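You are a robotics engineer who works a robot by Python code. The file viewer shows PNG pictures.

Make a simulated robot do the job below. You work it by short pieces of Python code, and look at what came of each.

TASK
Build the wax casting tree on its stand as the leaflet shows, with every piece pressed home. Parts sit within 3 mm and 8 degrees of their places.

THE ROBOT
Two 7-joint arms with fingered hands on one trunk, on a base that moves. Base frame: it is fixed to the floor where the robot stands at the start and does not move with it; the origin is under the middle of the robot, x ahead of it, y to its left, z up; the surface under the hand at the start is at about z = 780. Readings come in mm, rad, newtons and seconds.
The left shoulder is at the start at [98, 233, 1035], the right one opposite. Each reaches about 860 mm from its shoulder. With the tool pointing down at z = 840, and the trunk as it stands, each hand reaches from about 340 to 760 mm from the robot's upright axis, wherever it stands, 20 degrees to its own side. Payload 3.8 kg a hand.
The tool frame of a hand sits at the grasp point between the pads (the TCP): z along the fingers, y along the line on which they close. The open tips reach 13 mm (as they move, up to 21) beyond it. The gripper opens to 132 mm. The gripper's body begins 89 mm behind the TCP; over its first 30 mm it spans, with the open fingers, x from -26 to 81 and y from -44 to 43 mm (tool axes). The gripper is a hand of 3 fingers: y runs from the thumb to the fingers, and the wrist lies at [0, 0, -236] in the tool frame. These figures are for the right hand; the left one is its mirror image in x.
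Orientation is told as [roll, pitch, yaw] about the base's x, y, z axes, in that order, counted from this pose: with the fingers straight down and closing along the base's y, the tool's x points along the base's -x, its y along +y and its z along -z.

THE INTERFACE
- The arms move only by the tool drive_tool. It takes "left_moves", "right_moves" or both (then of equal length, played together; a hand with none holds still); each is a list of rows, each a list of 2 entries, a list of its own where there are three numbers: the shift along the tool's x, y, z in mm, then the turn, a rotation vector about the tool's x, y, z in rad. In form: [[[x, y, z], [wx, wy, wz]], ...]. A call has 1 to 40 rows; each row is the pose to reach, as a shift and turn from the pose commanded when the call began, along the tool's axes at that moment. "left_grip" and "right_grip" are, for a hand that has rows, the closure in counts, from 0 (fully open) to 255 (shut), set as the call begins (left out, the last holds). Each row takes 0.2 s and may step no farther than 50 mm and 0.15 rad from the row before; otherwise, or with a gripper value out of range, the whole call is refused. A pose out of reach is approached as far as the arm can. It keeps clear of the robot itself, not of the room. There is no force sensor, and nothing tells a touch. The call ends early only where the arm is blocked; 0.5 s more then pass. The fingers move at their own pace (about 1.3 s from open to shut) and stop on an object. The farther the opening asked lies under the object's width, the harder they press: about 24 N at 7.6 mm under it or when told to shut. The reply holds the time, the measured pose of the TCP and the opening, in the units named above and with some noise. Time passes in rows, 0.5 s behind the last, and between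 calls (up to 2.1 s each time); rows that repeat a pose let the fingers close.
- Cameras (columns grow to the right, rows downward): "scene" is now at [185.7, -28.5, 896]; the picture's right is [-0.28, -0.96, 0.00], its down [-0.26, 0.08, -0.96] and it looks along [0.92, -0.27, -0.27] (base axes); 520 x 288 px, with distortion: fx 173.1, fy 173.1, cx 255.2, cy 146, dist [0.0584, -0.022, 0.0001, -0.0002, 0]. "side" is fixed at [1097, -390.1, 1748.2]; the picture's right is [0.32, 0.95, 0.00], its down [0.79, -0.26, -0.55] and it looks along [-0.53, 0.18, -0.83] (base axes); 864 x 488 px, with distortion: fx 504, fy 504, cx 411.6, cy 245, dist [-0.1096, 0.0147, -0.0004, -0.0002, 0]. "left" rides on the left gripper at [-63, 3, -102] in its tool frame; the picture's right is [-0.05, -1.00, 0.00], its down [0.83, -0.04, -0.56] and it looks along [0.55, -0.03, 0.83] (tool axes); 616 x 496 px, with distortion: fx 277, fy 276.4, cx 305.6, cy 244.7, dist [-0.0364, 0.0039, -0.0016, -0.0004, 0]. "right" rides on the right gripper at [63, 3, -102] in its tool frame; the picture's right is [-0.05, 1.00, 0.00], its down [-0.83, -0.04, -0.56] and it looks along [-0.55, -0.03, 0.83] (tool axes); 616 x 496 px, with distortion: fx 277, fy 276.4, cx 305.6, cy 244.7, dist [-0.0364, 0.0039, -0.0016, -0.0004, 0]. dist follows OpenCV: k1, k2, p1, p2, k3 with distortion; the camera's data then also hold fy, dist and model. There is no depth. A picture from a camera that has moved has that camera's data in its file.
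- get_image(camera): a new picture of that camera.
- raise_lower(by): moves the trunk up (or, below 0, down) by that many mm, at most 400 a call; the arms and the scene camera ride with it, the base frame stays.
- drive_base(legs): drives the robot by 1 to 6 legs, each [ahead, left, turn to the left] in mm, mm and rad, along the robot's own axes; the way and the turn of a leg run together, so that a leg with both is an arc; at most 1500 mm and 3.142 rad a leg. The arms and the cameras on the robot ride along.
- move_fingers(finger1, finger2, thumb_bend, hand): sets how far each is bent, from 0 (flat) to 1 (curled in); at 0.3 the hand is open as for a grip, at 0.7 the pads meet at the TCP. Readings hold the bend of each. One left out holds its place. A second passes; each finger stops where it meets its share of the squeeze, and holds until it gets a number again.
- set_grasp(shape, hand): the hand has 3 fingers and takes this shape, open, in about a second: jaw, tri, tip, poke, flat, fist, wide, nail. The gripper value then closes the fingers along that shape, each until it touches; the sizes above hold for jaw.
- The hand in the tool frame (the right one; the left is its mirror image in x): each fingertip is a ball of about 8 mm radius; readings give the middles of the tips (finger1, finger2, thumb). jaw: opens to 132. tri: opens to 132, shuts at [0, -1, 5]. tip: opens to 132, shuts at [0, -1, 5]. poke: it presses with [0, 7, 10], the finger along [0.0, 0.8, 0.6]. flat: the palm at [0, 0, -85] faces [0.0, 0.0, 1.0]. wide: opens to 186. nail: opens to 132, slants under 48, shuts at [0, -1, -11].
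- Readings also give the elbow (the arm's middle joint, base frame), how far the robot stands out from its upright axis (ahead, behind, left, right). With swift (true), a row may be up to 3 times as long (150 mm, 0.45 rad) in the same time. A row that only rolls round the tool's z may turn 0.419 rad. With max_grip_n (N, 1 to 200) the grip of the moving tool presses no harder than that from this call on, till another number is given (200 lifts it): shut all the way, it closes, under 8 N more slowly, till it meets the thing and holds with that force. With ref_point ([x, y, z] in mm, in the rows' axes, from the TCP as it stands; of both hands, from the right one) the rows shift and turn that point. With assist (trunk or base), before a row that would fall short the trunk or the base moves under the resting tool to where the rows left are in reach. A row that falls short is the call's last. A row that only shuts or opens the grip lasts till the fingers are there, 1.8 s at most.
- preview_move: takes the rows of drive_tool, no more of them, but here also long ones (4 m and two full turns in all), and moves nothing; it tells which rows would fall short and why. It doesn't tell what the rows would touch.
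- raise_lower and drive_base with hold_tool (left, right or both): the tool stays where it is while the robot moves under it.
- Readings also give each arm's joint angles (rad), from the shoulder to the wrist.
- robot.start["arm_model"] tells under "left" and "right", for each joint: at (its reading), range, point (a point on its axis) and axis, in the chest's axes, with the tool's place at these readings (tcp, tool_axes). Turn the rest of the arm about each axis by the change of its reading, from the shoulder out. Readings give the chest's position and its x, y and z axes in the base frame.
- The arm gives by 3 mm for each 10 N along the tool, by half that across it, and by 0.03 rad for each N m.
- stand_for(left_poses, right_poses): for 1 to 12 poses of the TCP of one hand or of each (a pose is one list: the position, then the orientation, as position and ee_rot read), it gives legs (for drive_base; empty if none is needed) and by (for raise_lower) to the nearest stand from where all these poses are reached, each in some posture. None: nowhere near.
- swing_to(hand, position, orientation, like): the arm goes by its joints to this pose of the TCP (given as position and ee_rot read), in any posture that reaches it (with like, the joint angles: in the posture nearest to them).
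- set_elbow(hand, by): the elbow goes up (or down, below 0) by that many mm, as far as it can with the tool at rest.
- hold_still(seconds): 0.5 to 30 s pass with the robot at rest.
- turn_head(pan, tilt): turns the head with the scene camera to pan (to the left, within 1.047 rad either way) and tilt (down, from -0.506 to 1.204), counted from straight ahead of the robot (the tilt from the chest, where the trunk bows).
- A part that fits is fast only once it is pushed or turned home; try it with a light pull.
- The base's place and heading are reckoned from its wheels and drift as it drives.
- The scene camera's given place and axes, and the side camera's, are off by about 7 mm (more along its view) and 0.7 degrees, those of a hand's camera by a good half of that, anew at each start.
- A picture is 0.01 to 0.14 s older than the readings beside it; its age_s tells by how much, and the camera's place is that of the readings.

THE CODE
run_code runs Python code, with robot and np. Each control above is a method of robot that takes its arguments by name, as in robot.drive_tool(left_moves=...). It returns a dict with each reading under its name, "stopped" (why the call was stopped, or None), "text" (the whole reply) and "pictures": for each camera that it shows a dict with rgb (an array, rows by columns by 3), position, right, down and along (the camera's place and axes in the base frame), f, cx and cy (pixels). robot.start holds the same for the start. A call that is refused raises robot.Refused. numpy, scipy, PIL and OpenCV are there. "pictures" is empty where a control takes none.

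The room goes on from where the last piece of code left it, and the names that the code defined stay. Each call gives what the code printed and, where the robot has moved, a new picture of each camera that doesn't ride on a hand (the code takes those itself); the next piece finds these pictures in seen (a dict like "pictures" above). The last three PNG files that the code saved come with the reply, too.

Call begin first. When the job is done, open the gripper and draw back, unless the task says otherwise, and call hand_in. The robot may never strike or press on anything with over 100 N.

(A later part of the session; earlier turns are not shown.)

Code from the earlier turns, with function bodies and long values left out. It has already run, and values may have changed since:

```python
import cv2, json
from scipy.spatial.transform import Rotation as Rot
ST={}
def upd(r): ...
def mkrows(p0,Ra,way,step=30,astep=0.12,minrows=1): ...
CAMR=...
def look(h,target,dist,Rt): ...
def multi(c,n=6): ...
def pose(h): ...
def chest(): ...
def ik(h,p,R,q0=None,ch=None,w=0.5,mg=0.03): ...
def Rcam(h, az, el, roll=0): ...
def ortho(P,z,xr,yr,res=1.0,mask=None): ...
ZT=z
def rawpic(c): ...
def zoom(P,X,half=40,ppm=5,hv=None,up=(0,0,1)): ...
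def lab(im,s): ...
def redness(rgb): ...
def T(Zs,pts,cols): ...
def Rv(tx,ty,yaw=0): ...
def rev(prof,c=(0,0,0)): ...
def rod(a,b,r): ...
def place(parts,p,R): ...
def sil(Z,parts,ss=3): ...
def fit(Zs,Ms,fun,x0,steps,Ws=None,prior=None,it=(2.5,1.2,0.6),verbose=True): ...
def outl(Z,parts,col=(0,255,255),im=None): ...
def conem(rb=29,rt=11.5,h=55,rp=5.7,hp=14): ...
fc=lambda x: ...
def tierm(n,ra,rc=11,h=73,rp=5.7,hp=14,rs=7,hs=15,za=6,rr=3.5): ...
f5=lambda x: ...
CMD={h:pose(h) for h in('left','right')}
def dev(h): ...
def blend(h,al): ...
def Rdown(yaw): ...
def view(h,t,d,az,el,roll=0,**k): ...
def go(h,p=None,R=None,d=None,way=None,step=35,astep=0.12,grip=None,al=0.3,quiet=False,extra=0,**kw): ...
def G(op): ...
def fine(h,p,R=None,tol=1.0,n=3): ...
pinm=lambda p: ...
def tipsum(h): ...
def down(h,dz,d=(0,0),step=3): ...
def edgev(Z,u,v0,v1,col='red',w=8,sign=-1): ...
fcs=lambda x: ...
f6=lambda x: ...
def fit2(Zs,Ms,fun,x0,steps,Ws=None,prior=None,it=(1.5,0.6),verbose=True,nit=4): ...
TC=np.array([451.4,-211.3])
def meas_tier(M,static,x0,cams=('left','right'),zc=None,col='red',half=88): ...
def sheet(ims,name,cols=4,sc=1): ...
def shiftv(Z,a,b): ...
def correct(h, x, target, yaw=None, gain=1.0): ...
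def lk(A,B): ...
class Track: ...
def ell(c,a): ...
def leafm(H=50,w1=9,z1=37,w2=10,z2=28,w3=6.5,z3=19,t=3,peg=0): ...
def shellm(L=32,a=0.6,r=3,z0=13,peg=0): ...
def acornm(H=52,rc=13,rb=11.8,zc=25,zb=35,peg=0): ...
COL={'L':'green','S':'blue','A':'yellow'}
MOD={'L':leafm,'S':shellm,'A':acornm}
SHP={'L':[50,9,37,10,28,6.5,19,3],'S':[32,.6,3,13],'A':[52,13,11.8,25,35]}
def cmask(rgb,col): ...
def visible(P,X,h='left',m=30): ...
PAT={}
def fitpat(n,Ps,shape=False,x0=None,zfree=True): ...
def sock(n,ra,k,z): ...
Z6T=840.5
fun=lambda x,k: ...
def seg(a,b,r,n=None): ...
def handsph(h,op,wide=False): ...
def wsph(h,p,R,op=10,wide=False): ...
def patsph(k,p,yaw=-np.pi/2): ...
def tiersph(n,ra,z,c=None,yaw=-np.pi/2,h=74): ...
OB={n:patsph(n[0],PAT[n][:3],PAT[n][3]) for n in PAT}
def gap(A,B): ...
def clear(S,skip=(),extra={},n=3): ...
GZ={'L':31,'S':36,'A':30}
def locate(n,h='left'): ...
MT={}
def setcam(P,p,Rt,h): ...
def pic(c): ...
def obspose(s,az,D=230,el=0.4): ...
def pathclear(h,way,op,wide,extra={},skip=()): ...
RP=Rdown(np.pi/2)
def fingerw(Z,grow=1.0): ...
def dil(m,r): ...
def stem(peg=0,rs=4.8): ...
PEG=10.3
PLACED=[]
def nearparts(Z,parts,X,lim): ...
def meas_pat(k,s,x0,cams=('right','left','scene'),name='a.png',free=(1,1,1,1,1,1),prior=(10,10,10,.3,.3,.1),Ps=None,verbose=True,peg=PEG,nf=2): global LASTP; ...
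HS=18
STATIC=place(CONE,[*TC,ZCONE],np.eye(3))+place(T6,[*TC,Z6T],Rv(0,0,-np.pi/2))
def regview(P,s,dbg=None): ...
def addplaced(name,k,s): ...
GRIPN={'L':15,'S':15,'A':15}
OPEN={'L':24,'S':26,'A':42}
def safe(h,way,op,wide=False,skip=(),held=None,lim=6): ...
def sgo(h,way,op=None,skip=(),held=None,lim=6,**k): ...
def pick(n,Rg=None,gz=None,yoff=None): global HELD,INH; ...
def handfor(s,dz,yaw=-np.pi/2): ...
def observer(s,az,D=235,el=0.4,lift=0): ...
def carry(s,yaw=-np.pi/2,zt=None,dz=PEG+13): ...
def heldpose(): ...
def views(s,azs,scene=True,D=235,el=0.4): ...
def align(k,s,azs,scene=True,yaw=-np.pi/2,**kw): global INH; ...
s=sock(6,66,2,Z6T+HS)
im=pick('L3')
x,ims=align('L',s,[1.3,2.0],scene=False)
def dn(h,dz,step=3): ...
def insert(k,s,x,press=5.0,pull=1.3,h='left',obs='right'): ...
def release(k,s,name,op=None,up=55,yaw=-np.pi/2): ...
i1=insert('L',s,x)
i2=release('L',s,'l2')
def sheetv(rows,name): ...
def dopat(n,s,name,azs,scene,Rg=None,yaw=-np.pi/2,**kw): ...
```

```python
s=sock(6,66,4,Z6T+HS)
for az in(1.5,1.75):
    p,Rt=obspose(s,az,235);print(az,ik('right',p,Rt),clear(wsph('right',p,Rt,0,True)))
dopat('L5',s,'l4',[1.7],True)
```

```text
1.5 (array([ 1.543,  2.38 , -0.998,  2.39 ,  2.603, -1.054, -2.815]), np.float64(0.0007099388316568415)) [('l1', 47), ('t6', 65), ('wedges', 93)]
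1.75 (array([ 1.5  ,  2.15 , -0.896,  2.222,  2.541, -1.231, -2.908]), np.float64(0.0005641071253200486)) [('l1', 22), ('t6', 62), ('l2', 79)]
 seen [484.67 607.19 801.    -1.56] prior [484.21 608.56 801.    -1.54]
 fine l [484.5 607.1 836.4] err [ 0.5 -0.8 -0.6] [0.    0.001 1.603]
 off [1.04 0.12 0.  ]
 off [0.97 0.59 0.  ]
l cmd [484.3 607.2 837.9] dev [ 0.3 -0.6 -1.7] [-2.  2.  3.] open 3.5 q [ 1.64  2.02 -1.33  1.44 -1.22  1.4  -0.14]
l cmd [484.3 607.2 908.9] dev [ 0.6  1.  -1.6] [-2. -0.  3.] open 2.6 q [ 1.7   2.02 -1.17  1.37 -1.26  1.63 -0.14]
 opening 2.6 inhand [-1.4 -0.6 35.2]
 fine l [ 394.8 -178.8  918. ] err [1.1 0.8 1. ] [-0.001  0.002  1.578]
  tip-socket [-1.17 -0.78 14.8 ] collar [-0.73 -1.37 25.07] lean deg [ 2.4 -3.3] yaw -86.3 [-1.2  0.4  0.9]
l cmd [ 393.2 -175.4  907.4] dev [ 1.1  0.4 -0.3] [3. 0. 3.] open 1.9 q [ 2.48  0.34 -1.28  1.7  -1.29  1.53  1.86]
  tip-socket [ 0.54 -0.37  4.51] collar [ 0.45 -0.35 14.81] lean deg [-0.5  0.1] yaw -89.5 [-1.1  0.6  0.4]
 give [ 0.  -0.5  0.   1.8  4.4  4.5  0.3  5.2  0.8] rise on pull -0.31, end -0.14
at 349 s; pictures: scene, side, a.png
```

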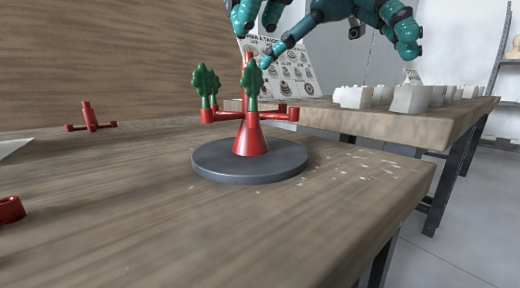

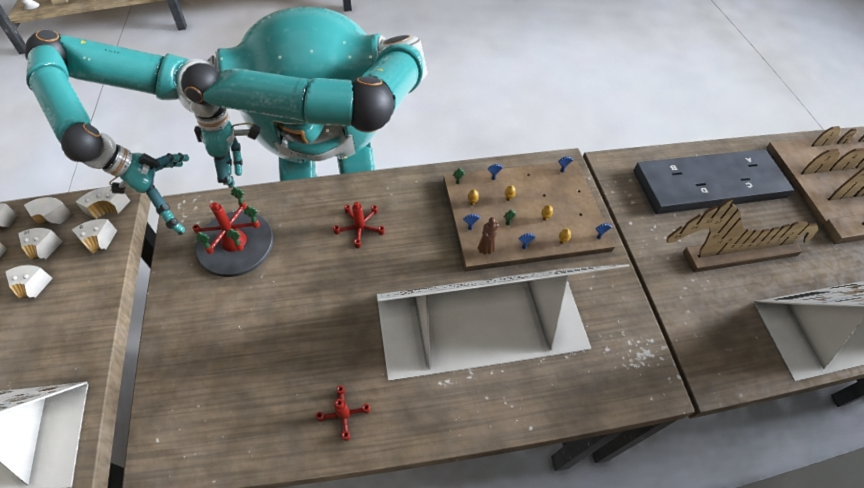

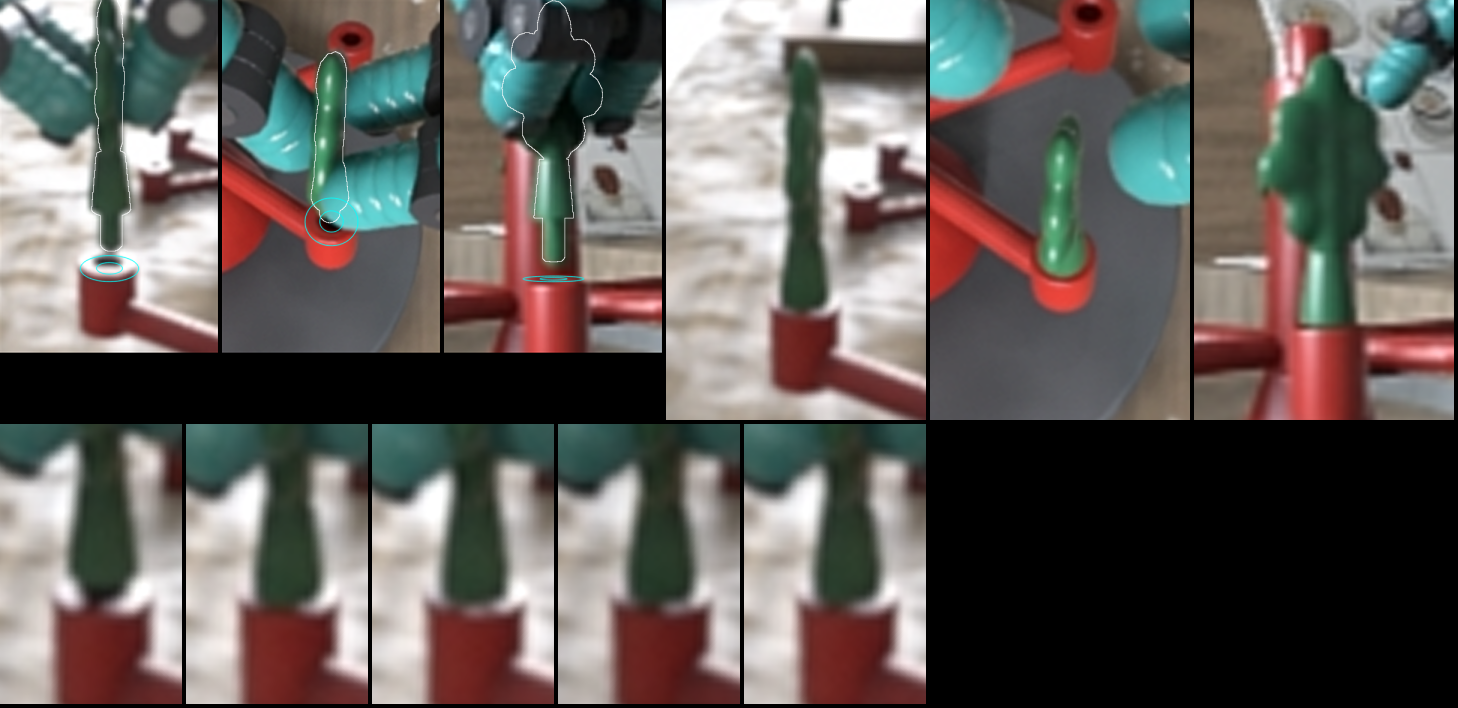

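```python
print(chest(),ST['trunk travel left (down, up)'],pic('scene')['position'])
s=sock(6,66,0,Z6T+HS)
for az in(1.2,1.4,1.57):
    p,Rt=obspose(s,az,225);print(az,p.round(),ik('right',p,Rt),clear(wsph('right',p,Rt,0,True)))
print(ik('left',s+[0,0,36],RP),ik('left',s+[0,0,120],RP))
print(ik('left',PAT['L1'][:3]+[0,0,36],RP,mg=0.005))
```

```text
(array([ 118.678,  -13.051, 1015.5  ]), array([[ 0.852,  0.   ,  0.524],
       [-0.   ,  1.   , -0.   ],
       [-0.524,  0.   ,  0.852]])) [-317.0, 164.0] [224.997 -66.866 877.515]
1.2 [ 412. -367.  908.] (array([ 1.583,  2.472, -1.184,  2.231,  2.595, -1.043, -2.812]), np.float64(0.0007491029856748859)) [('wedges', 55), ('t6', 119), ('l1', 147)]
1.4 [ 431. -373.  908.] (array([ 1.565,  2.325, -1.137,  2.086,  2.581, -1.183, -2.946]), np.float64(0.0005653348551848562)) [('wedges', 52), ('t6', 130), ('l1', 136)]
1.57 [ 448. -375.  908.] (array([ 1.827,  2.167, -1.295,  1.973,  2.471, -1.356, -2.972]), np.float64(0.005359538874311492)) [('wedges', 52), ('l1', 126), ('t6', 140)]
(array([ 2.523, -0.043, -1.323,  0.918, -1.289,  1.624,  1.512]), np.float64(0.0037550576233790316)) (array([ 2.674, -0.07 , -1.242,  0.709, -1.228,  1.771,  1.408]), np.float64(0.006716741342535479))
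(array([ 2.962,  2.288, -2.225,  2.508, -1.392,  1.741,  0.831]), np.float64(14.734382577294243))
at 349 s; pictures: none, as the robot has not moved
```

```python
dopat('L6',sock(6,66,0,Z6T+HS),'l0',[1.25],True,D=225)
```

```text
seen [490.66 426.23 801.    -1.57] prior [489.1  428.66 801.    -1.52]
 fine l [489.8 427.1 837.9] err [ 0.3 -0.3  0.9] [-0.     0.002  1.621]
 off [-0.2 -0.2 -0. ]
l cmd [488.6 427.1 835.9] dev [1.5 0.1 2.1] [-1.  2. -3.] open 2.6 q [ 1.66  1.98 -1.15  1.98 -1.3   1.42  0.49]
l cmd [488.6 427.1 906.9] dev [ 0.8 -0.   2.3] [-1.  0. -3.] open 3.4 q [ 1.74  1.98 -1.01  1.92 -1.23  1.64  0.49]
 opening 3.4 inhand [ 0.2  0.1 37. ]
 fine l [ 451.  -277.1  917.4] err [-0.5  0.  -1.4] [-0.001  0.     1.568]
  tip-socket [ 2.   -1.87 13.25] collar [ 1.32 -1.51 23.53] lean deg [-3.8  2. ] yaw -88.5 [ 1.   0.2 -1.1]
l cmd [ 452.4 -276.8  909.7] dev [-1.2  0.7 -1.4] [3. 2. 1.] open 2.6 q [ 2.54 -0.1  -1.29  0.74 -1.25  1.72  1.39]
  tip-socket [-0.81 -0.44  3.85] collar [-0.81 -0.45 14.15] lean deg [ 0. -0.] yaw -86.8 [ 1.1 -0.2 -1.2]
  tip-socket [1.18 0.2  4.06] collar [ 1.15  0.15 14.36] lean deg [-0.2 -0.3] yaw -87.3 [ 0.8 -0.2 -1.1]
  tip-socket [-0.33 -0.26  3.9 ] collar [-0.37 -0.22 14.2 ] lean deg [-0.2  0.2] yaw -86.9 [ 1.1 -0.2 -1.3]
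 give [-0.4  0.2  0.7  0.1  2.7  5.1 -1.9  5.3  0.1] rise on pull -0.15, end -0.06
at 379 s; pictures: scene, side, a.png
```

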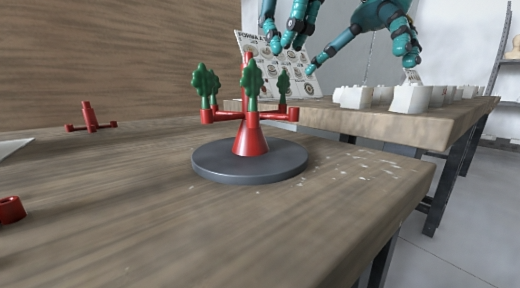

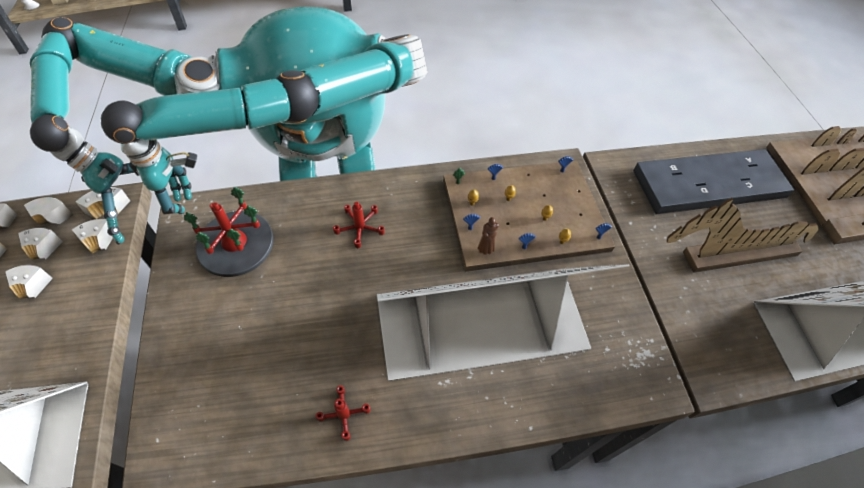

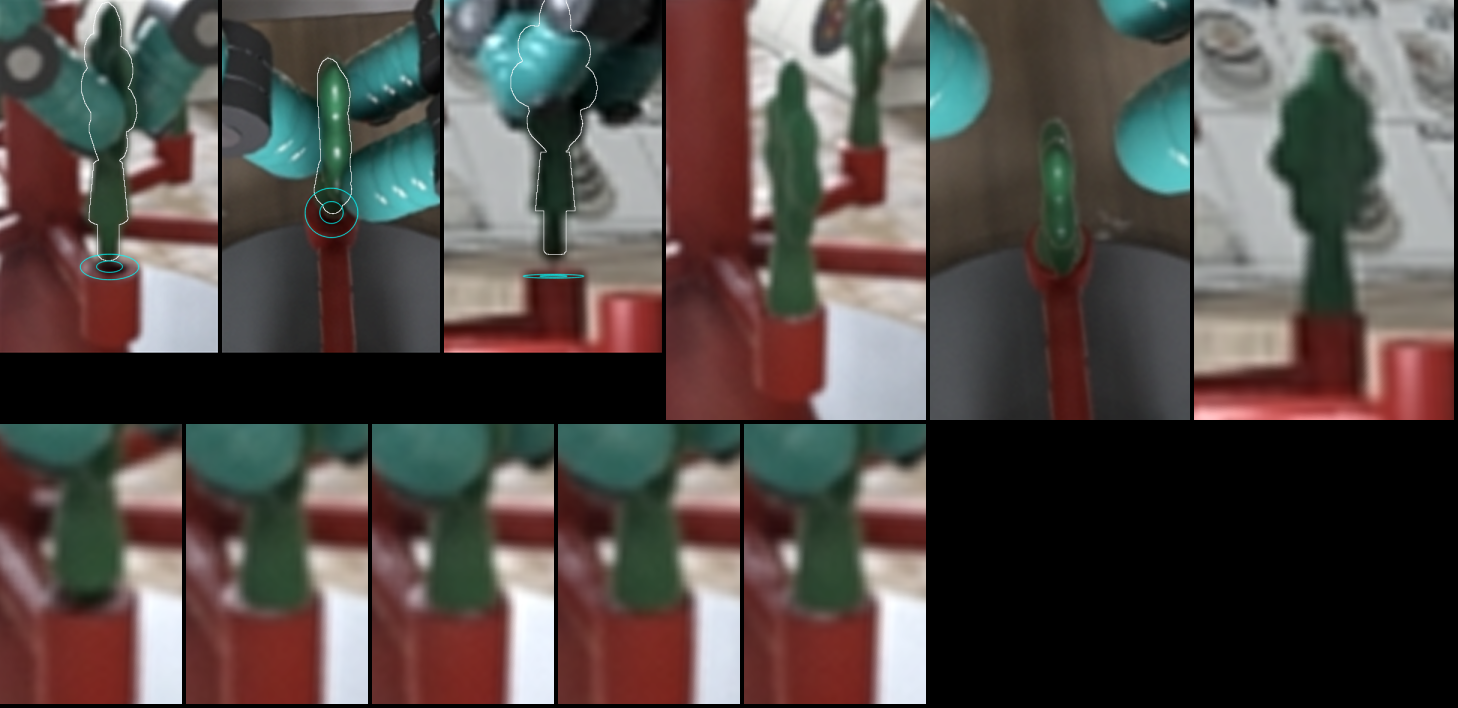

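```python
Rg=Rot.from_euler('x',-0.23).as_matrix()@Rdown(np.pi/2+0.02)
for z in(36,80,170):print(ik('left',PAT['L1'][:3]+[0,0,z],Rg,[2.2,2.2,-1.6,2.2,-1.3,1.4,0.4]))
s=sock(6,66,5,Z6T+HS)
p,Rt=obspose(s,1.35,230);print(p.round(),ik('right',p,Rt),clear(wsph('right',p,Rt,0,True)))
dopat('L1',s,'l5',[1.35],True,Rg=Rg,D=230)
```

```text
(array([ 2.808,  2.452, -2.073,  2.483, -1.301,  1.646,  0.668]), np.float64(0.0494619983977089))
(array([ 2.253,  2.367, -1.499,  2.456, -1.045,  1.492,  0.595]), np.float64(0.000653346491679314))
(array([ 2.36 ,  2.28 , -1.258,  2.307, -0.837,  1.757,  0.702]), np.float64(0.0011487046539112138))
[ 368. -344.  910.] (array([ 1.946,  2.502, -1.376,  2.345,  2.465, -1.218, -2.749]), np.float64(0.0003004469898781675)) [('wedges', 62), ('l0', 79), ('t6', 103)]
 seen [352.64 332.1  801.    -1.6 ] prior [351.36 334.58 801.    -1.51]
 fine l [350.8 334.6 836.1] err [-0.8  0.1 -0.8] [0.005 0.229 1.598]
 off [1.2  1.08 0.  ]
 off [ 0.61 -0.29  0.  ]
l cmd [350.4 335.  837.1] dev [ 1.3 -0.3 -1.2] [3. 1. 2.] open 1.3 q [ 1.85  2.38 -1.38  2.49 -1.09  1.2   0.5 ]
l cmd [350.4 335.  908.1] dev [ 1.4  0.1 -1.3] [3. 1. 2.] open 1.3 q [ 1.93  2.4  -1.17  2.41 -0.9   1.44  0.52]
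 opening 1.3 inhand [-6.5 -1.2 34.3]
 fine l [ 391.9 -242.1  916.5] err [-1.3  0.7 -0.2] [0.004 0.23  1.535]
  tip-socket [-2.72  0.61 12.84] collar [-2.88  0.69 23.14] lean deg [-0.9  0.4] yaw -91.0 [ 0.8 -1.8  0.6]
l cmd [ 396.3 -243.6  908.3] dev [-0.6  0.3  0.5] [ 2. -1. -1.] open 1.3 q [ 2.43  0.25 -1.25  1.54 -1.34  1.4   1.83]
  tip-socket [1.16 0.87 5.19] collar [ 1.14  0.68 15.49] lean deg [-0.1 -1.1] yaw -88.9 [ 1.2 -1.6  0.2]
  tip-socket [ 0.35 -0.29  4.78] collar [ 0.33 -0.55 15.08] lean deg [-0.1 -1.5] yaw -85.2 [ 0.8 -1.3  0.2]
l cmd [ 395.1 -242.9  908. ] dev [-0.6  0.  -0.2] [-5. -1. -2.] open 1.3 q [ 2.4   0.26 -1.23  1.56 -1.35  1.38  1.74]
  tip-socket [-0.26 -0.86  4.3 ] collar [-0.27 -0.78 14.6 ] lean deg [-0.1  0.5] yaw -92.0 [ 0.8 -1.2  0.1]
  tip-socket [0.59 0.21 5.69] collar [ 0.56  0.23 15.99] lean deg [-0.2  0.1] yaw -93.9 [ 0.9 -1.1  0. ]
 give [-0.7 -1.8 -2.2 -0.3  2.3  4.6 -0.4  4.2  0.1] rise on pull 0.20, end 0.11
at 409 s; pictures: scene, side, a.png
```

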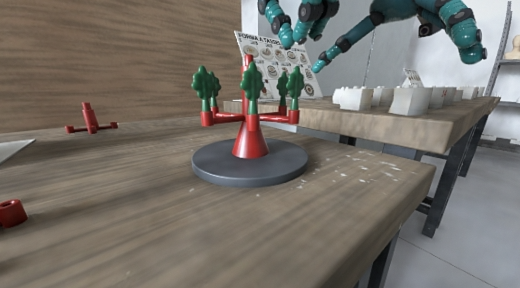

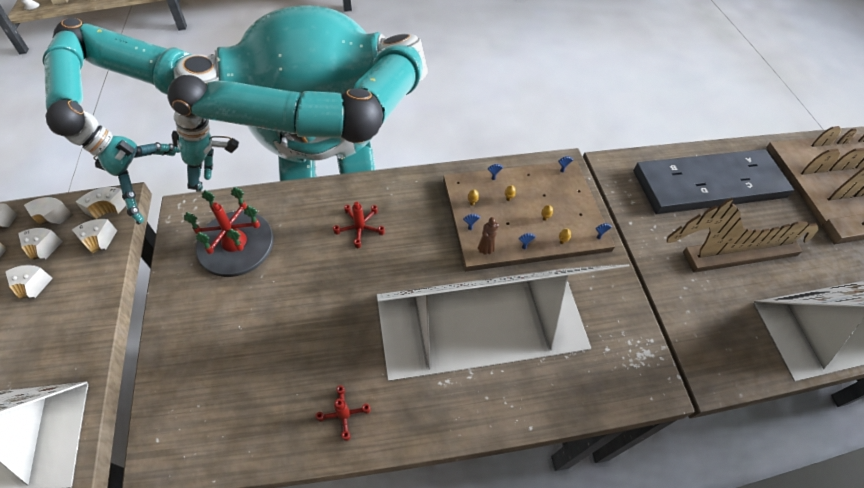

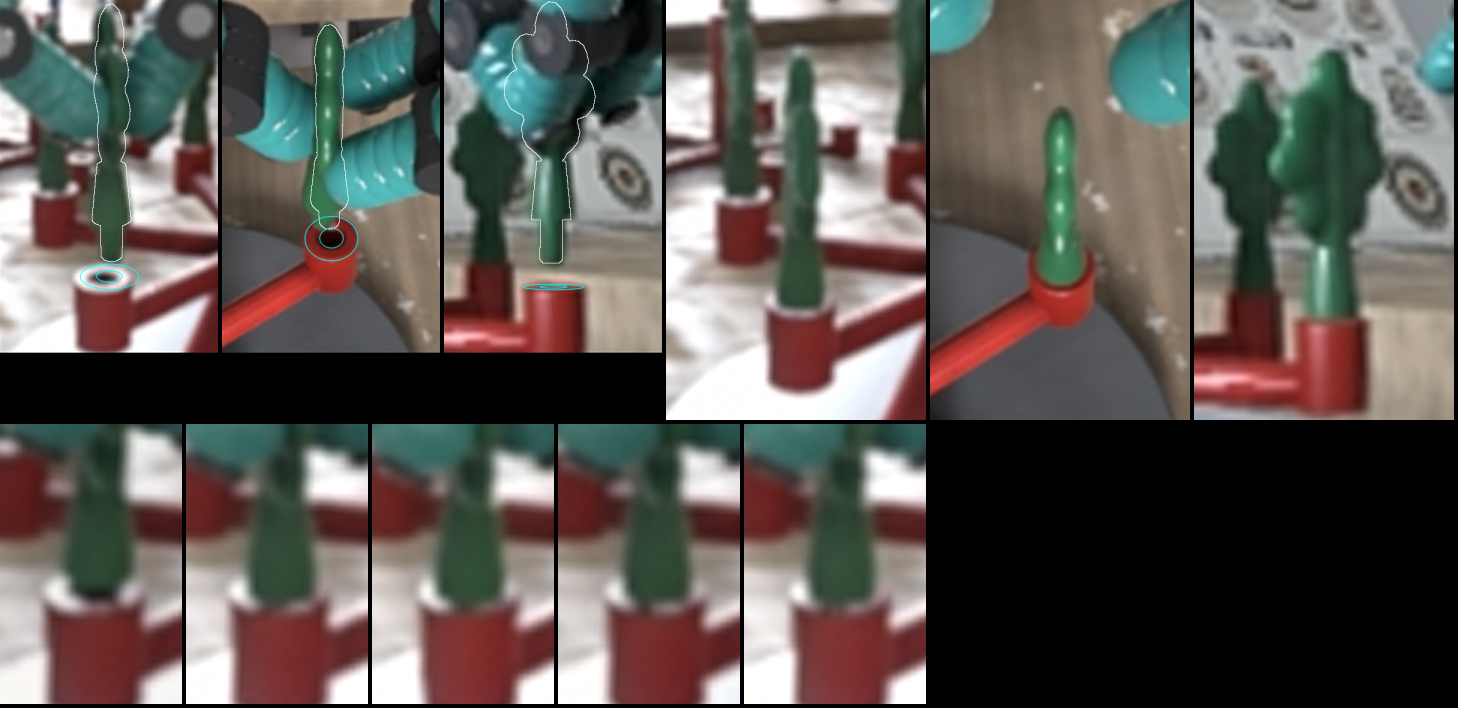

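```python
TV=[multi('right',2)]
go('left',d=[0,0,45],quiet=True)
sgo('right',[(CMD['right'][0]+[0,-10,60],CMD['right'][1])],quiet=True)
sgo('left',[([451,-165,1010],RP)],grip=G(110),quiet=True,op=110);TV.append(multi('left',2))
sgo('left',[([400,-130,1000],Rcam('left',-0.9,0.8))],quiet=True);TV.append(multi('left',2))
Rt=Rcam('left',-1.9,0.3);sgo('left',[([460,-80,990],Rt),(look('left',[*TC,885],240,Rt),Rt)],quiet=True);TV.append(multi('left',2))
TV.append(multi('scene',2))
def regall(P,zc,half=85):
    Z=zoom(P,[*TC,zc],half,2);parts=nearparts(Z,STATIC,None,0)
    oth=np.maximum.reduce([cmask(Z['rgb'],c) for c in('green','blue','yellow')])>0.4;oth=cv2.morphologyEx(oth.astype(np.uint8),cv2.MORPH_OPEN,np.ones((3,3)))
    W=fingerw(Z)*(1-dil(oth,2))*dil(sil(Z,parts)>0.5,10)
    x=fit2([Z],[cmask(Z['rgb'],'red')],lambda x,k:[a+shiftv(Z,*x) for a in parts],[0,0],[.4,.4],[W],prior=[3,3],it=(2.5,1),verbose=False)
    P=dict(P);P['position']=P['position']-shiftv(Z,*x);return P
def audit(k,socks,Ps,zc):
    Ps=[regall(P,zc) for P in Ps];mod=MOD[k](*SHP[k]);res=[]
    for i,s in enumerate(socks):
        Zs=[zoom(P,s+[0,0,26],28,3,hv=36) for P in Ps];oth=[a for a in PLACED if np.linalg.norm(a.mean(0)-s-[0,0,25])>27];Ws=[]
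        for Z in Zs:
            D=np.linalg.norm(s-Z['position']);fr=[a for a in STATIC if np.linalg.norm(a.mean(0)-Z['position'])<D-12]
            Ws.append(fingerw(Z,.6)*(1-dil(sil(Z,oth+fr)>0.3,4))*dil(sil(Z,place(mod,s,Rv(0,0,-np.pi/2)))>.5,15))
        x=fit2(Zs,[cmask(Z['rgb'],COL[k]) for Z in Zs],lambda x,j:place(mod,x[:3],Rv(*x[3:])),[*s,0,0,-np.pi/2],[.3,.3,.3,.015,.015,.03*(k!='A')],Ws,prior=[1,1,3,.2,.2,.3],it=(1.2,.5),verbose=False)
        print(i,'off',(x[:3]-s).round(1),'lean',np.degrees(x[3:5]).round(1),'yaw',np.degrees(x[5]).round(1));res+=place(mod,x[:3],Rv(*x[3:]))
    return [outl(Z,res,(255,255,255)) for Z in[zoom(P,[*TC,zc+10],95,3) for P in Ps]]
sheet(audit('L',[sock(6,66,k,Z6T+HS) for k in range(6)],TV,860),'a.png',3)
```

```text
0 off [-0.5  0.   2.1] lean [0.4 0.1] yaw -91.6
1 off [-0.3  0.2  1. ] lean [0.6 0.4] yaw -94.4
2 off [0.3 0.9 1.2] lean [0.1 0.3] yaw -89.1
3 off [-0.1  0.6  1. ] lean [0.4 1.2] yaw -89.9
4 off [-0.5  0.2  1.2] lean [0.3 0.6] yaw -93.3
5 off [-0.3 -0.2  1.6] lean [0.1 1.2] yaw -97.6
at 417 s; pictures: scene, side, a.png
```

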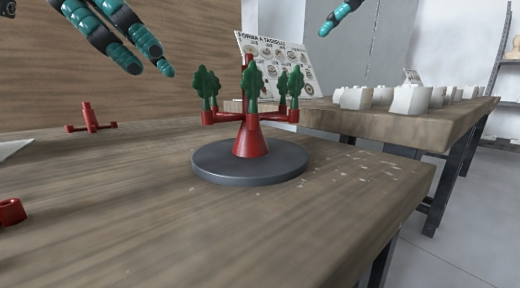

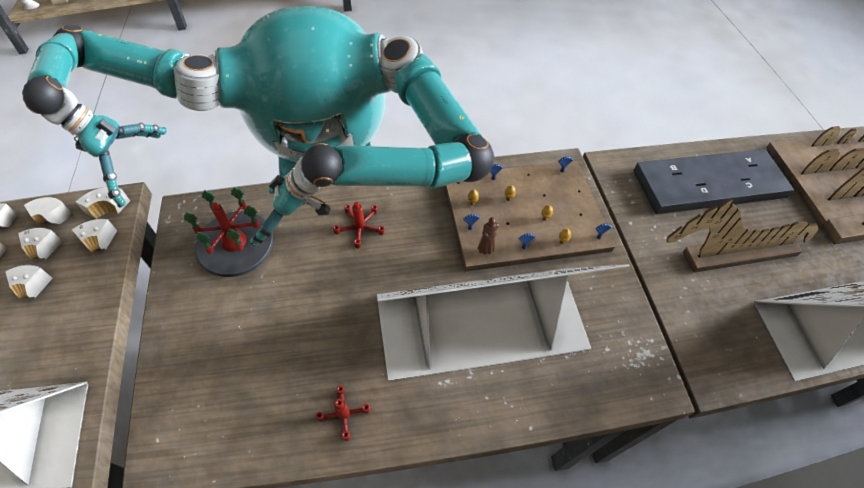

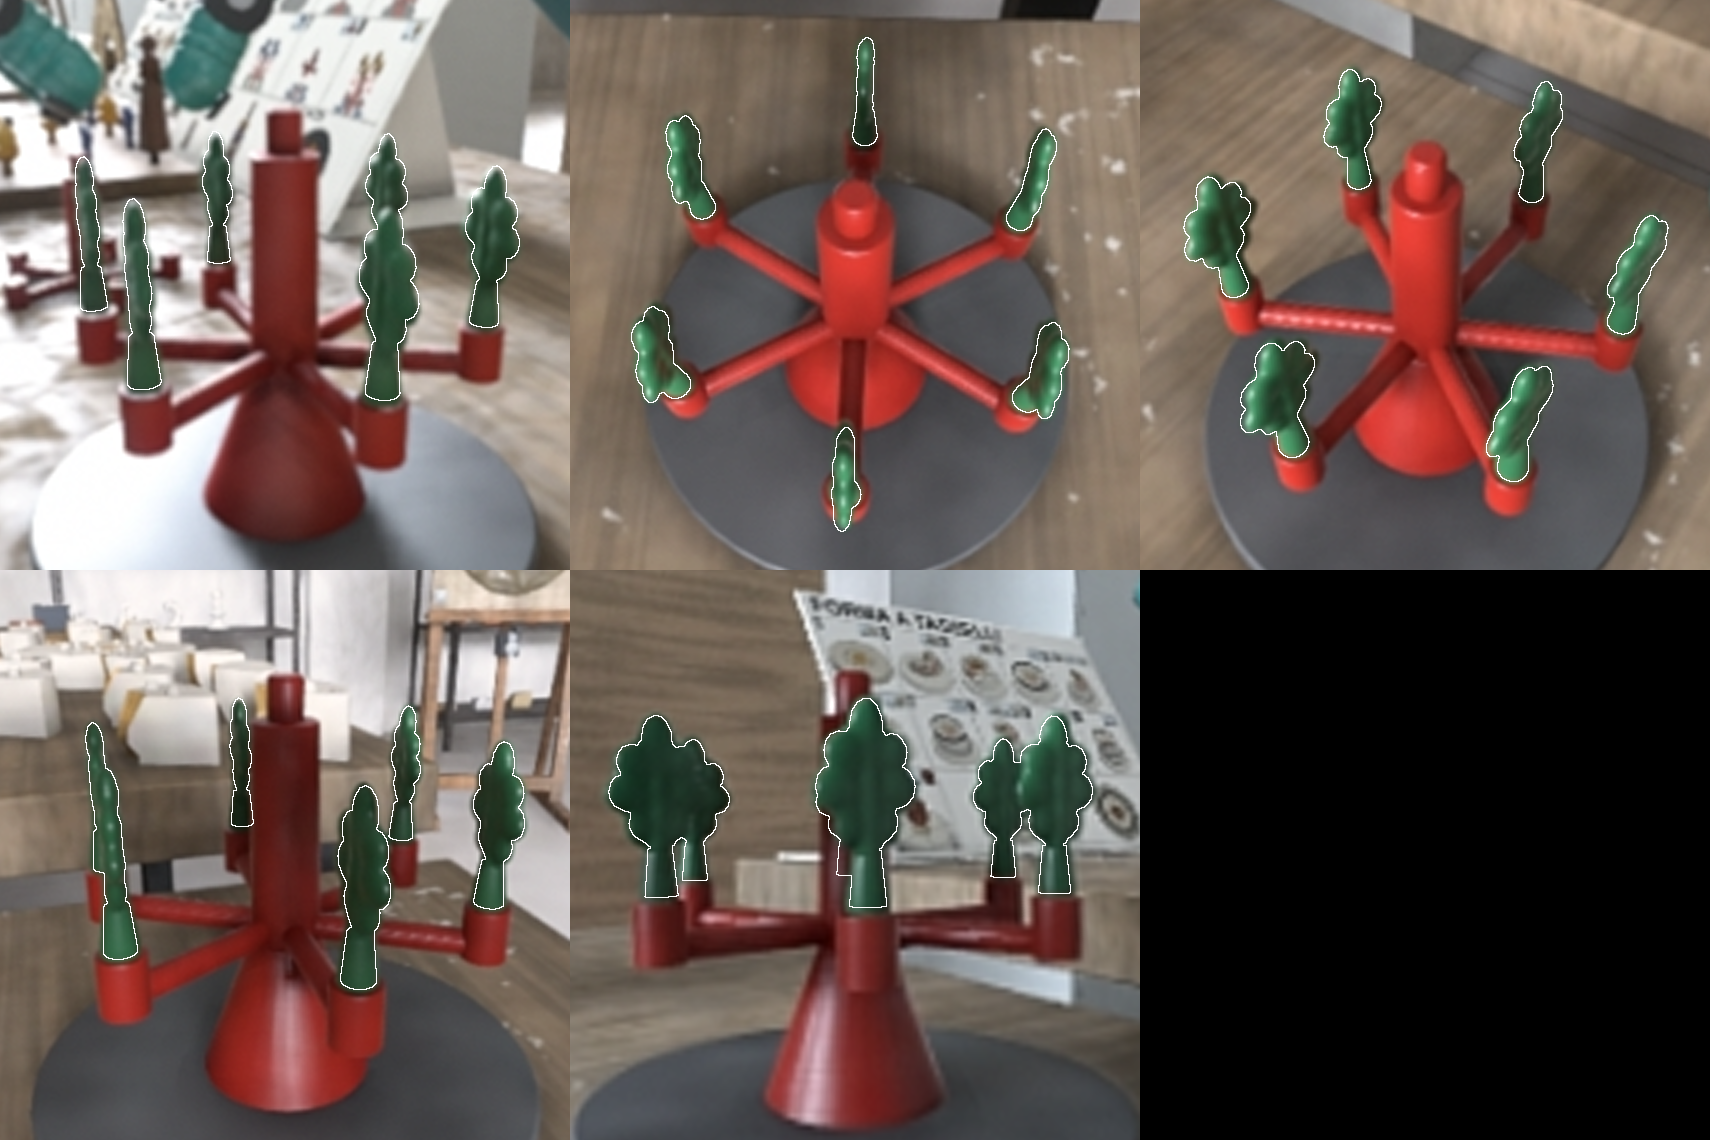

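```python
def topyaw(P,s,k,zb):
    im,m=ortho(P,s[2]+zb,(s[0]-22,s[0]+22),(s[1]-26,s[1]+26),0.2);M=cmask(im,COL[k]);M*=cv2.dilate((cv2.morphologyEx((M>.5).astype(np.uint8),cv2.MORPH_OPEN,np.ones((9,9)))),np.ones((9,9)))
    I,J=np.indices(M.shape);w=M.ravel();X=np.c_[I.ravel(),J.ravel()]*.2;c=(X*w[:,None]).sum(0)/w.sum();C=((X-c).T*w)@(X-c);e,v=np.linalg.eigh(C);d=v[:,1]*np.sign(-v[1,1])
    a=np.degrees(np.arctan2(d[1],d[0]));return a,lab(im,'%.1f'%a)
def topview(s,z):
    p=np.array([s[0],s[1],z])-RP@MT['left'][0]+[0,0,0];return p
sgo('left',[([460,-90,1000],CMD['left'][1]),([451,-140,1000],RP)],quiet=True,grip=G(90),op=110)
ims=[]
for k in(3,2,4,5):
    s=sock(6,66,k,Z6T+HS);p=topview(s,1075)
    q,e=ik('left',p,RP)
    if e>0.5:print(k,'no reach',e);continue
    sgo('left',[(p,RP)],quiet=True,extra=1);P=multi('left',3);a,im=topyaw(P,s,'L',32);ims.append(im);print(k,a)
    if k in(2,5):
        k2={2:1,5:0}[k];s2=sock(6,66,k2,Z6T+HS);p=topview(s2,1075)+[0,45,0];print(ik('left',p,RP))
sheet(ims,'a.png',6)
```

```text
3 -86.55444150035201
2 -90.13342537424784
(array([ 2.658, -0.165, -1.306,  0.346, -1.259,  1.8  ,  1.119]), np.float64(0.007949275996928807))
4 -92.22488578380639
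5 -94.33883488482822
(array([ 2.705, -0.206, -1.274,  0.452, -1.222,  1.777,  1.281]), np.float64(0.003524983482672385))
at 424 s; pictures: scene, side, a.png
```

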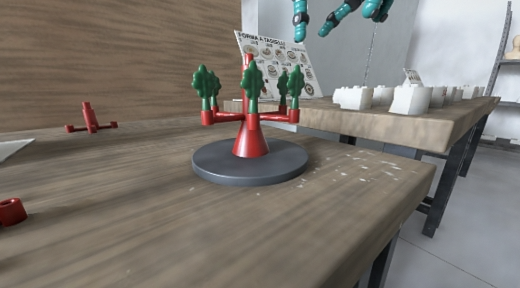

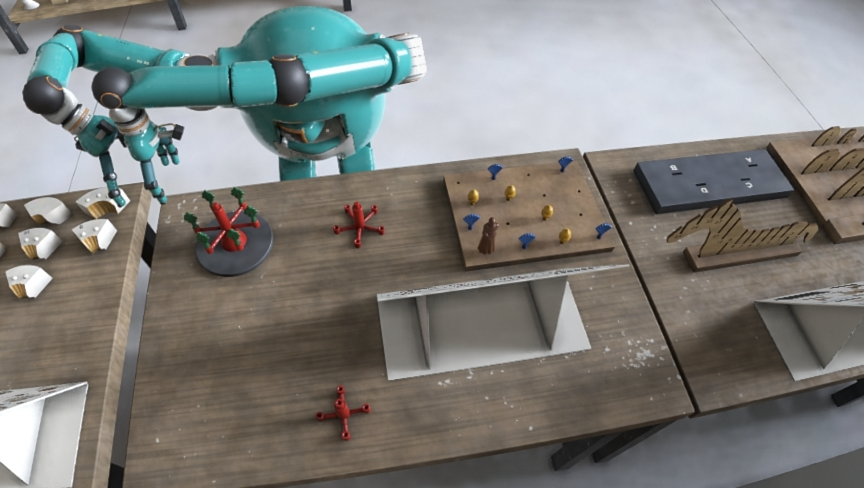

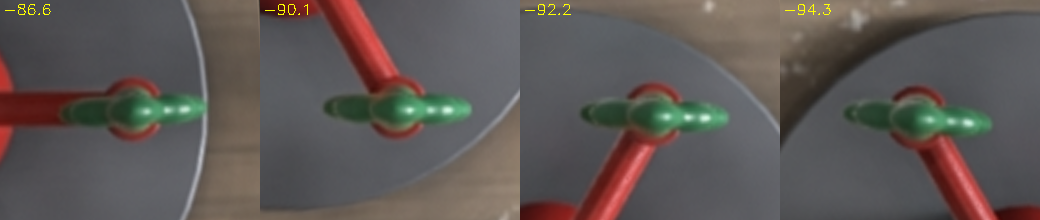

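```python
sgo('left',[([440,-100,1000],RP),([450,280,1020],RP)],quiet=True)
r=upd(robot.raise_lower(by=70));print(chest(),ST['trunk travel left (down, up)']);print(dev('left'),dev('right'))
CMD={h:pose(h) for h in('left','right')}
upd(robot.set_grasp(shape='jaw',hand='right'))
ims=[]
for k in(0,1):
    s=sock(6,66,k,Z6T+HS);p=np.array([s[0],s[1],1085])-RP@MT['right'][0]
    sgo('right',[(p,RP)],quiet=True,extra=1,grip=G(70));P=multi('right',3);a,im=topyaw(P,s,'L',32);ims.append(im);print(k,a)
sheet(ims,'a.png',6)
```

```text
(array([ 103.791,  -14.055, 1084.7  ]), array([[ 0.902,  0.   ,  0.433],
       [-0.   ,  1.   , -0.   ],
       [-0.433,  0.   ,  0.902]])) [-386.0, 96.0]
(array([ 1.047,  0.024, 69.47 ]), array([ 0.001, -0.   , -0.005])) (array([-0.275, -0.24 , 68.265]), array([-0.001,  0.   ,  0.   ]))
0 -90.20700711431029
1 -93.62405036212803
at 433 s; pictures: scene, side, a.png
```

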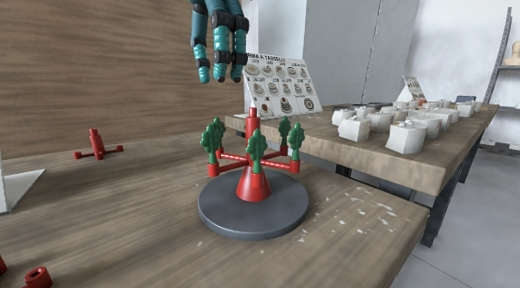

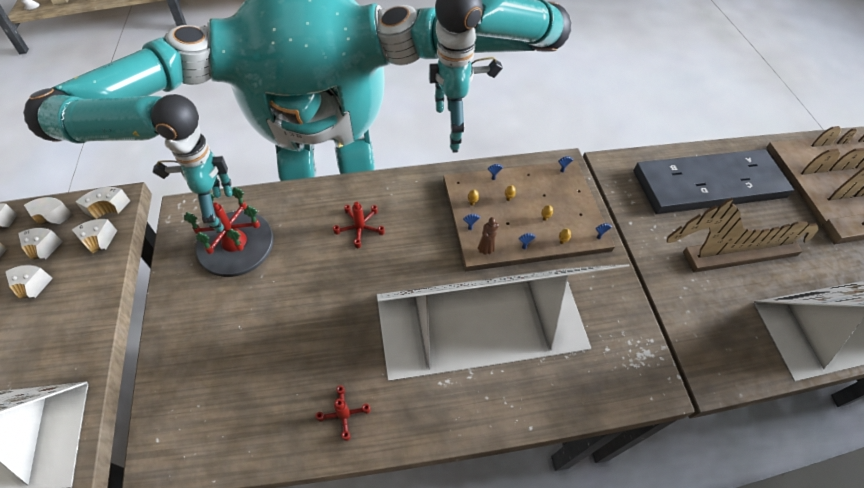

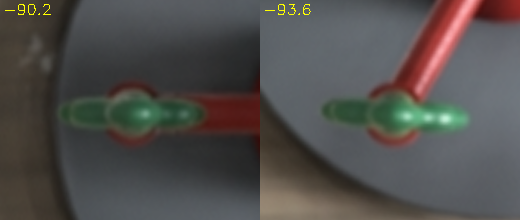

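```python
T5=tierm(5,55,11.3,74,5.7,14.5,7.1,HS,4.4,4.2)
Rg=Rdown(0.168)
sgo('right',[([470,-100,1000],Rdown(0.8)),([440,84,960],Rg),([438.3,84,890],Rg)],grip=G(44),op=70)
P2=multi('right',2);Z=zoom(P2,[438,84,810],80,2.5)
f5=lambda x,k:place(T5,[x[0],x[1],ZT+0.5],Rv(0,0,x[2]))
x=fit2([Z],[cmask(Z['rgb'],'red')],f5,[438.3,84,-0.146-2*np.pi/5],[.3,.3,.006],[fingerw(Z)]);im=outl(Z,f5(x,0))
Rg=Rdown(x[2]+np.pi/2);tp=np.array([(x[0]+438.3)/2,(x[1]+84)/2,838.5])-1.7*Rg[:,1]
go('right',tp,Rg,step=12,grip=G(38));fine('right',tp,Rg)
go('right',grip=255,max_grip_n=22,al=0);print(ST['right_fingertips'])
pg,Rm=pose('right');S=OB.pop('t5');HELDR=np.c_[(S[:,:3]-pg)@Rm,S[:,3]]
go('right',d=[0,0,25],step=8,al=0)
sheet([im,pic('right')['rgb']],'a.png')
```

```text
r cmd [438.3  84.  890. ] dev [ 0.3 -0.2 -0.5] [-0.  0. -1.] open 43.5 q [ 2.24  0.47 -1.43  1.77  1.78 -1.43  0.02]
fit [437.754  83.231  -1.403] cost 87.64
r cmd [438.3  81.9 838.5] dev [-1.8  0.3 -0.7] [-0.  0.  0.] open 37.7 q [ 2.15  0.44 -1.49  1.78  1.68 -1.37  0.04]
 fine r [438.8  83.  838.3] err [ 0.5  1.1 -0.2] [-0.001 -0.002  0.166]
r cmd [437.6  82.2 837.2] dev [1.2 0.9 1.2] [1. 1. 2.] open 13.1 q [ 2.15  0.44 -1.49  1.78  1.67 -1.37  0.04]
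[[11.4, 16.1, 5.0], [-11.8, 16.1, 4.3], [-0.5, -14.1, 3.7]]
r cmd [437.6  82.2 862.2] dev [-0.  -0.1 -0.5] [1. 1. 2.] open 13.2 q [ 2.18  0.45 -1.47  1.77  1.72 -1.4   0.03]
at 442 s; pictures: scene, side, a.png
```

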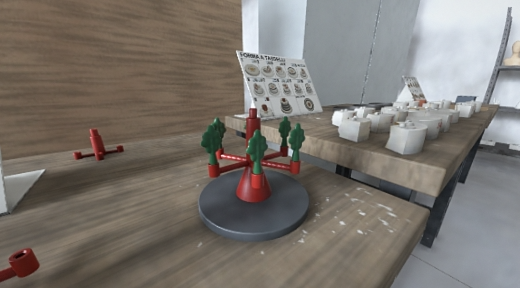

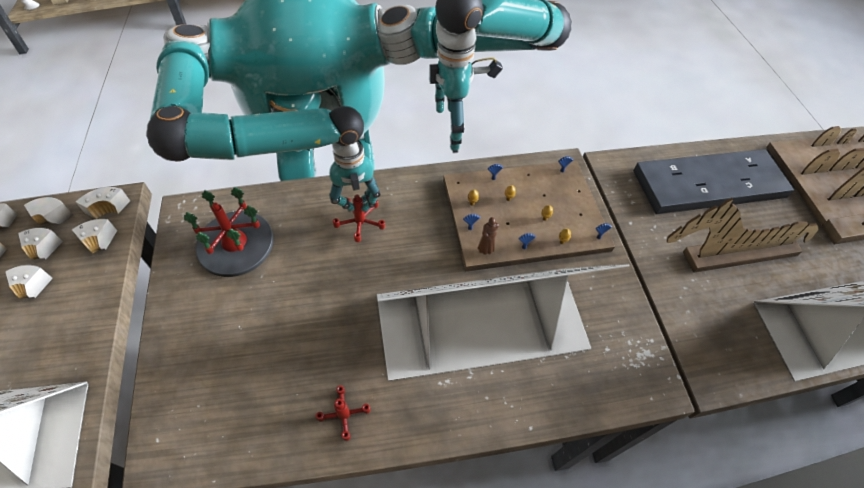

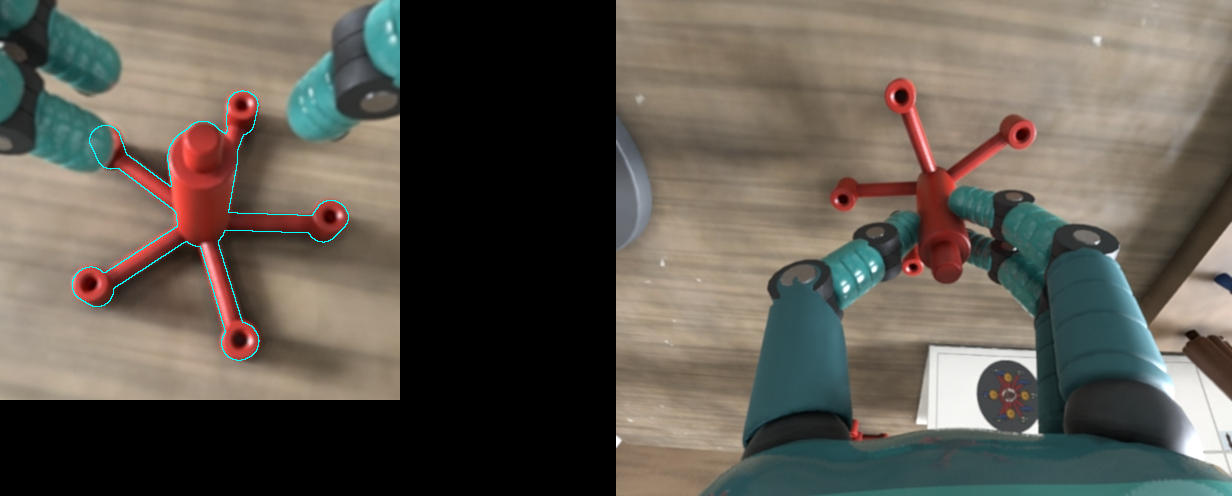

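```python
def othermask(Z,grow=1.2):
    oth=np.maximum.reduce([cmask(Z['rgb'],c) for c in('green','blue','yellow')])>0.4;k=int(Z['ppm'])+1
    return 1-dil(cv2.morphologyEx(oth.astype(np.uint8),cv2.MORPH_OPEN,np.ones((k,k))),grow*Z['ppm'])
def meas_tier(M,static,x0,cams=('left','right'),zc=None,col='red',half=85,Ps=None):
    Ps=Ps or[multi(c,2) for c in cams];Zs=[zoom(P,[TC[0],TC[1],x0[2]-8 if zc is None else zc],half,2.5) for P in Ps];n=len(Zs)
    fun=lambda x,k:place(place(M,x[:3],Rv(*x[3:6]))+static,shiftv(Zs[k],*x[6+2*k:8+2*k]),np.eye(3))
    Ws=[fingerw(z)*othermask(z) for z in Zs]
    x=fit2(Zs,[cmask(z['rgb'],col) for z in Zs],fun,list(x0)+[0]*2*n,[.3,.3,.3,.006,.006,.006]+[.3]*2*n,Ws,prior=[20,20,20,1,1,1]+[1]*2*n)
    sheet([(outl(z,fun(x,k))*(0.7+0.3*Ws[k][...,None])).astype(np.uint8) for k,z in enumerate(Zs)],'a.png',3,1.4)
    print('base off',(x[:2]-TC).round(2),'z',x[2].round(1),'tilt deg',np.degrees(x[3:5]).round(2),'yaw',np.degrees(x[5]).round(2),'shifts',x[6:].round(1))
    return x[:6],Ps
R00=Rdown(0)
sgo('right',[([440,70,1020],Rg),([451.4,-213,1025],R00)],held=HELDR,step=30)
sgo('right',[([451.4,-213,1000],R00)],held=HELDR,step=10,lim=3);fine('right',[451.4,-213,1000],R00)
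upd(robot.set_grasp(shape='wide',hand='left'))
Rt=Rcam('left',-1.75,0.12);pl=look('left',[*TC,930],225,Rt);print(ik('left',pl,Rt))
sgo('left',[(pl+[0,120,30],Rt),(pl,Rt)])
upd(robot.turn_head(pan=-0.8,tilt=0.25))
xt,Ps=meas_tier(T5,STATIC,[451.4,-212,940,0,0,-1.571])
```

```text
r cmd [ 451.4 -213.  1025. ] dev [-0.1  0.1 -0.3] [6. 0. 2.] open 12.6 q [ 2.23  1.44 -1.19  2.15  2.08 -1.72 -0.3 ]
r cmd [ 451.4 -213.  1000. ] dev [ 0.1 -0.4  0.5] [3. 0. 1.] open 12.6 q [ 2.17  1.45 -1.2   2.2   2.03 -1.68 -0.29]
 fine r [ 451.5 -213.4 1000.5] err [ 0.1 -0.4  0.5] [0.003 0.    0.001]
(array([ 1.625,  0.843, -0.912,  2.025, -1.431,  1.01 ,  1.26 ]), np.float64(0.0023125718329826744))
l cmd [ 466.4 -107.6  939.3] dev [ 0.7 -1.2  0.1] [-3. -2.  5.] open 185.7 q [ 1.74  0.91 -1.07  2.03 -1.35  0.88  1.24]
fit [ 451.885 -211.353  939.561   -0.006    0.004   -1.589   -0.741   -2.038   -0.837   -0.869] cost 319.75
base off [ 0.48 -0.05] z 939.6 tilt deg [-0.34  0.21] yaw -91.06 shifts [-0.7 -2.  -0.8 -0.9]
at 452 s; pictures: scene, side, a.png
```

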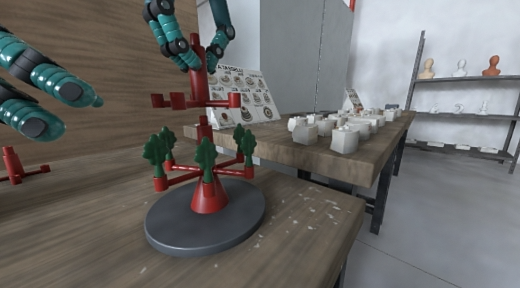

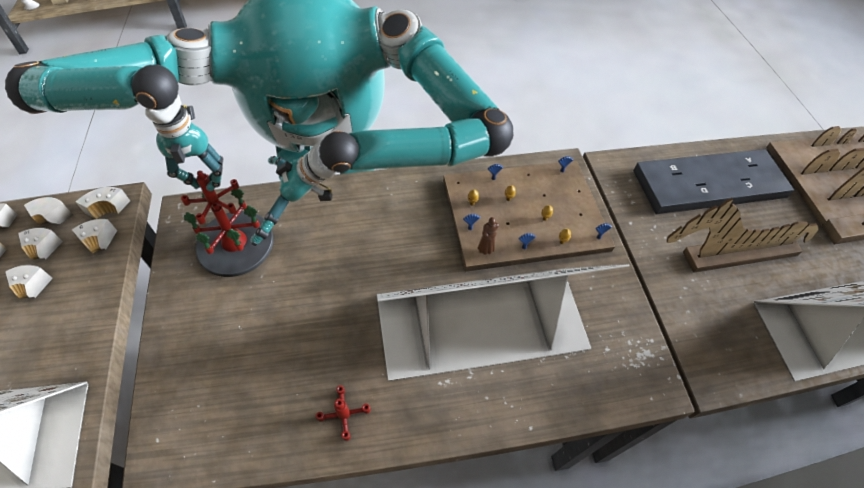

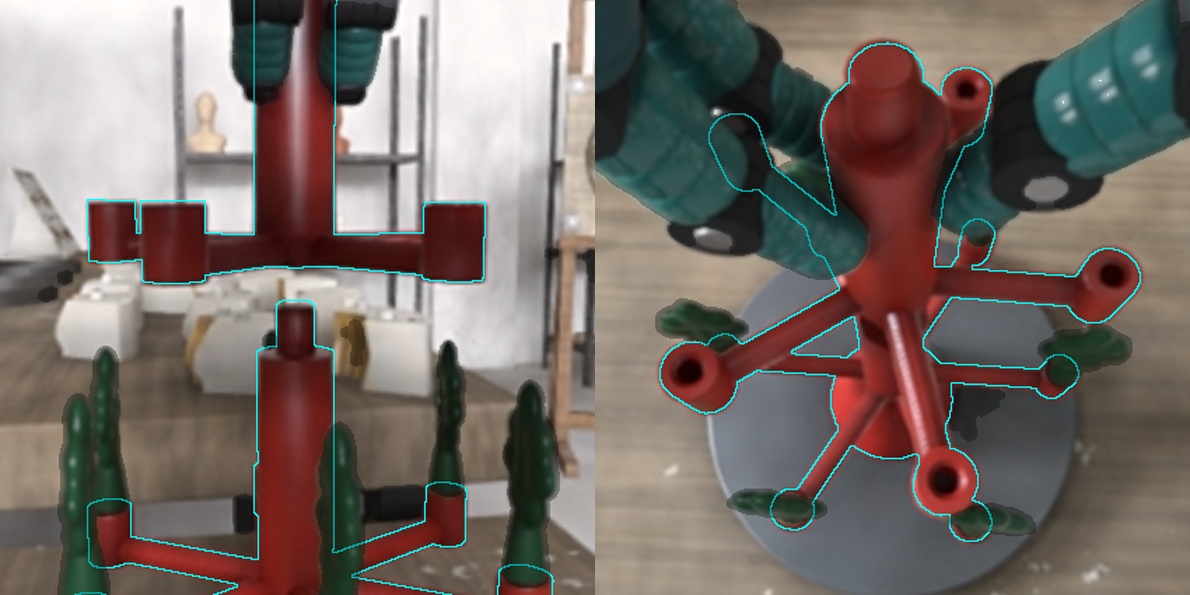

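```python
correct('right',xt,[*TC,932.5],-np.pi/2)
for i in range(3):
    xt,Ps=meas_tier(T5,STATIC,[*TC,932.5,0,0,-1.571]);e=TC-xt[:2]
    if np.linalg.norm(e)<0.7:break
    go('right',d=[*(e*0.85),0],al=0,quiet=True)
d0=dev('right')[0][2];rem=xt[2]-914.5
for dz in(rem-14,4,4,3,2):
    down('right',dz)
    if dev('right')[0][2]-d0>3:break
xt,Ps=meas_tier(T5,STATIC,[*TC,915,0,0,-1.571])
```

```text
r cmd [ 451.3 -213.3  993.1] dev [-0.4  0.8  1.1] [-3.  3. -3.] open 12.9 q [ 2.16  1.45 -1.21  2.2   2.02 -1.67 -0.3 ]
fit [ 451.803 -210.738  933.069    0.002    0.004   -1.575   -0.785   -1.935   -1.312   -0.426] cost 296.42
base off [0.4  0.56] z 933.1 tilt deg [0.1  0.26] yaw -90.25 shifts [-0.8 -1.9 -1.3 -0.4]
cmd z 988.5 meas [ 452.5 -212.1  988.9] dev [1.1 1.1 0.4] rot [-3.  2. -3.] open 12.9 [ 14.3   5.1  16.1   4.3 -12.5   4.6]
cmd z 984.5 meas [ 451.7 -213.   984.3] dev [ 0.4  0.3 -0.2] rot [-5.  4. -3.] open 12.9 [ 14.3   5.1  16.1   4.3 -12.5   4.6]
cmd z 980.5 meas [ 452.7 -212.7  981.6] dev [1.3 0.6 1.1] rot [-5.  2. -3.] open 12.9 [ 14.3   5.1  16.1   4.3 -12.5   4.6]
cmd z 977.5 meas [ 451.7 -213.2  977.8] dev [0.3 0.1 0.3] rot [-5.  2. -3.] open 12.9 [ 14.3   5.1  16.1   4.3 -12.5   4.6]
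cmd z 975.5 meas [ 451.2 -213.6  976.3] dev [-0.1 -0.3  0.8] rot [-5.  4. -3.] open 12.9 [ 14.3   5.1  16.1   4.3 -12.5   4.6]
fit [ 451.558 -211.311  915.316    0.012    0.016   -1.575   -1.399   -1.253    0.024   -0.283] cost 266.99
base off [ 0.16 -0.01] z 915.3 tilt deg [0.68 0.9 ] yaw -90.25 shifts [-1.4 -1.3  0.  -0.3]
at 456 s; pictures: scene, side, a.png
```

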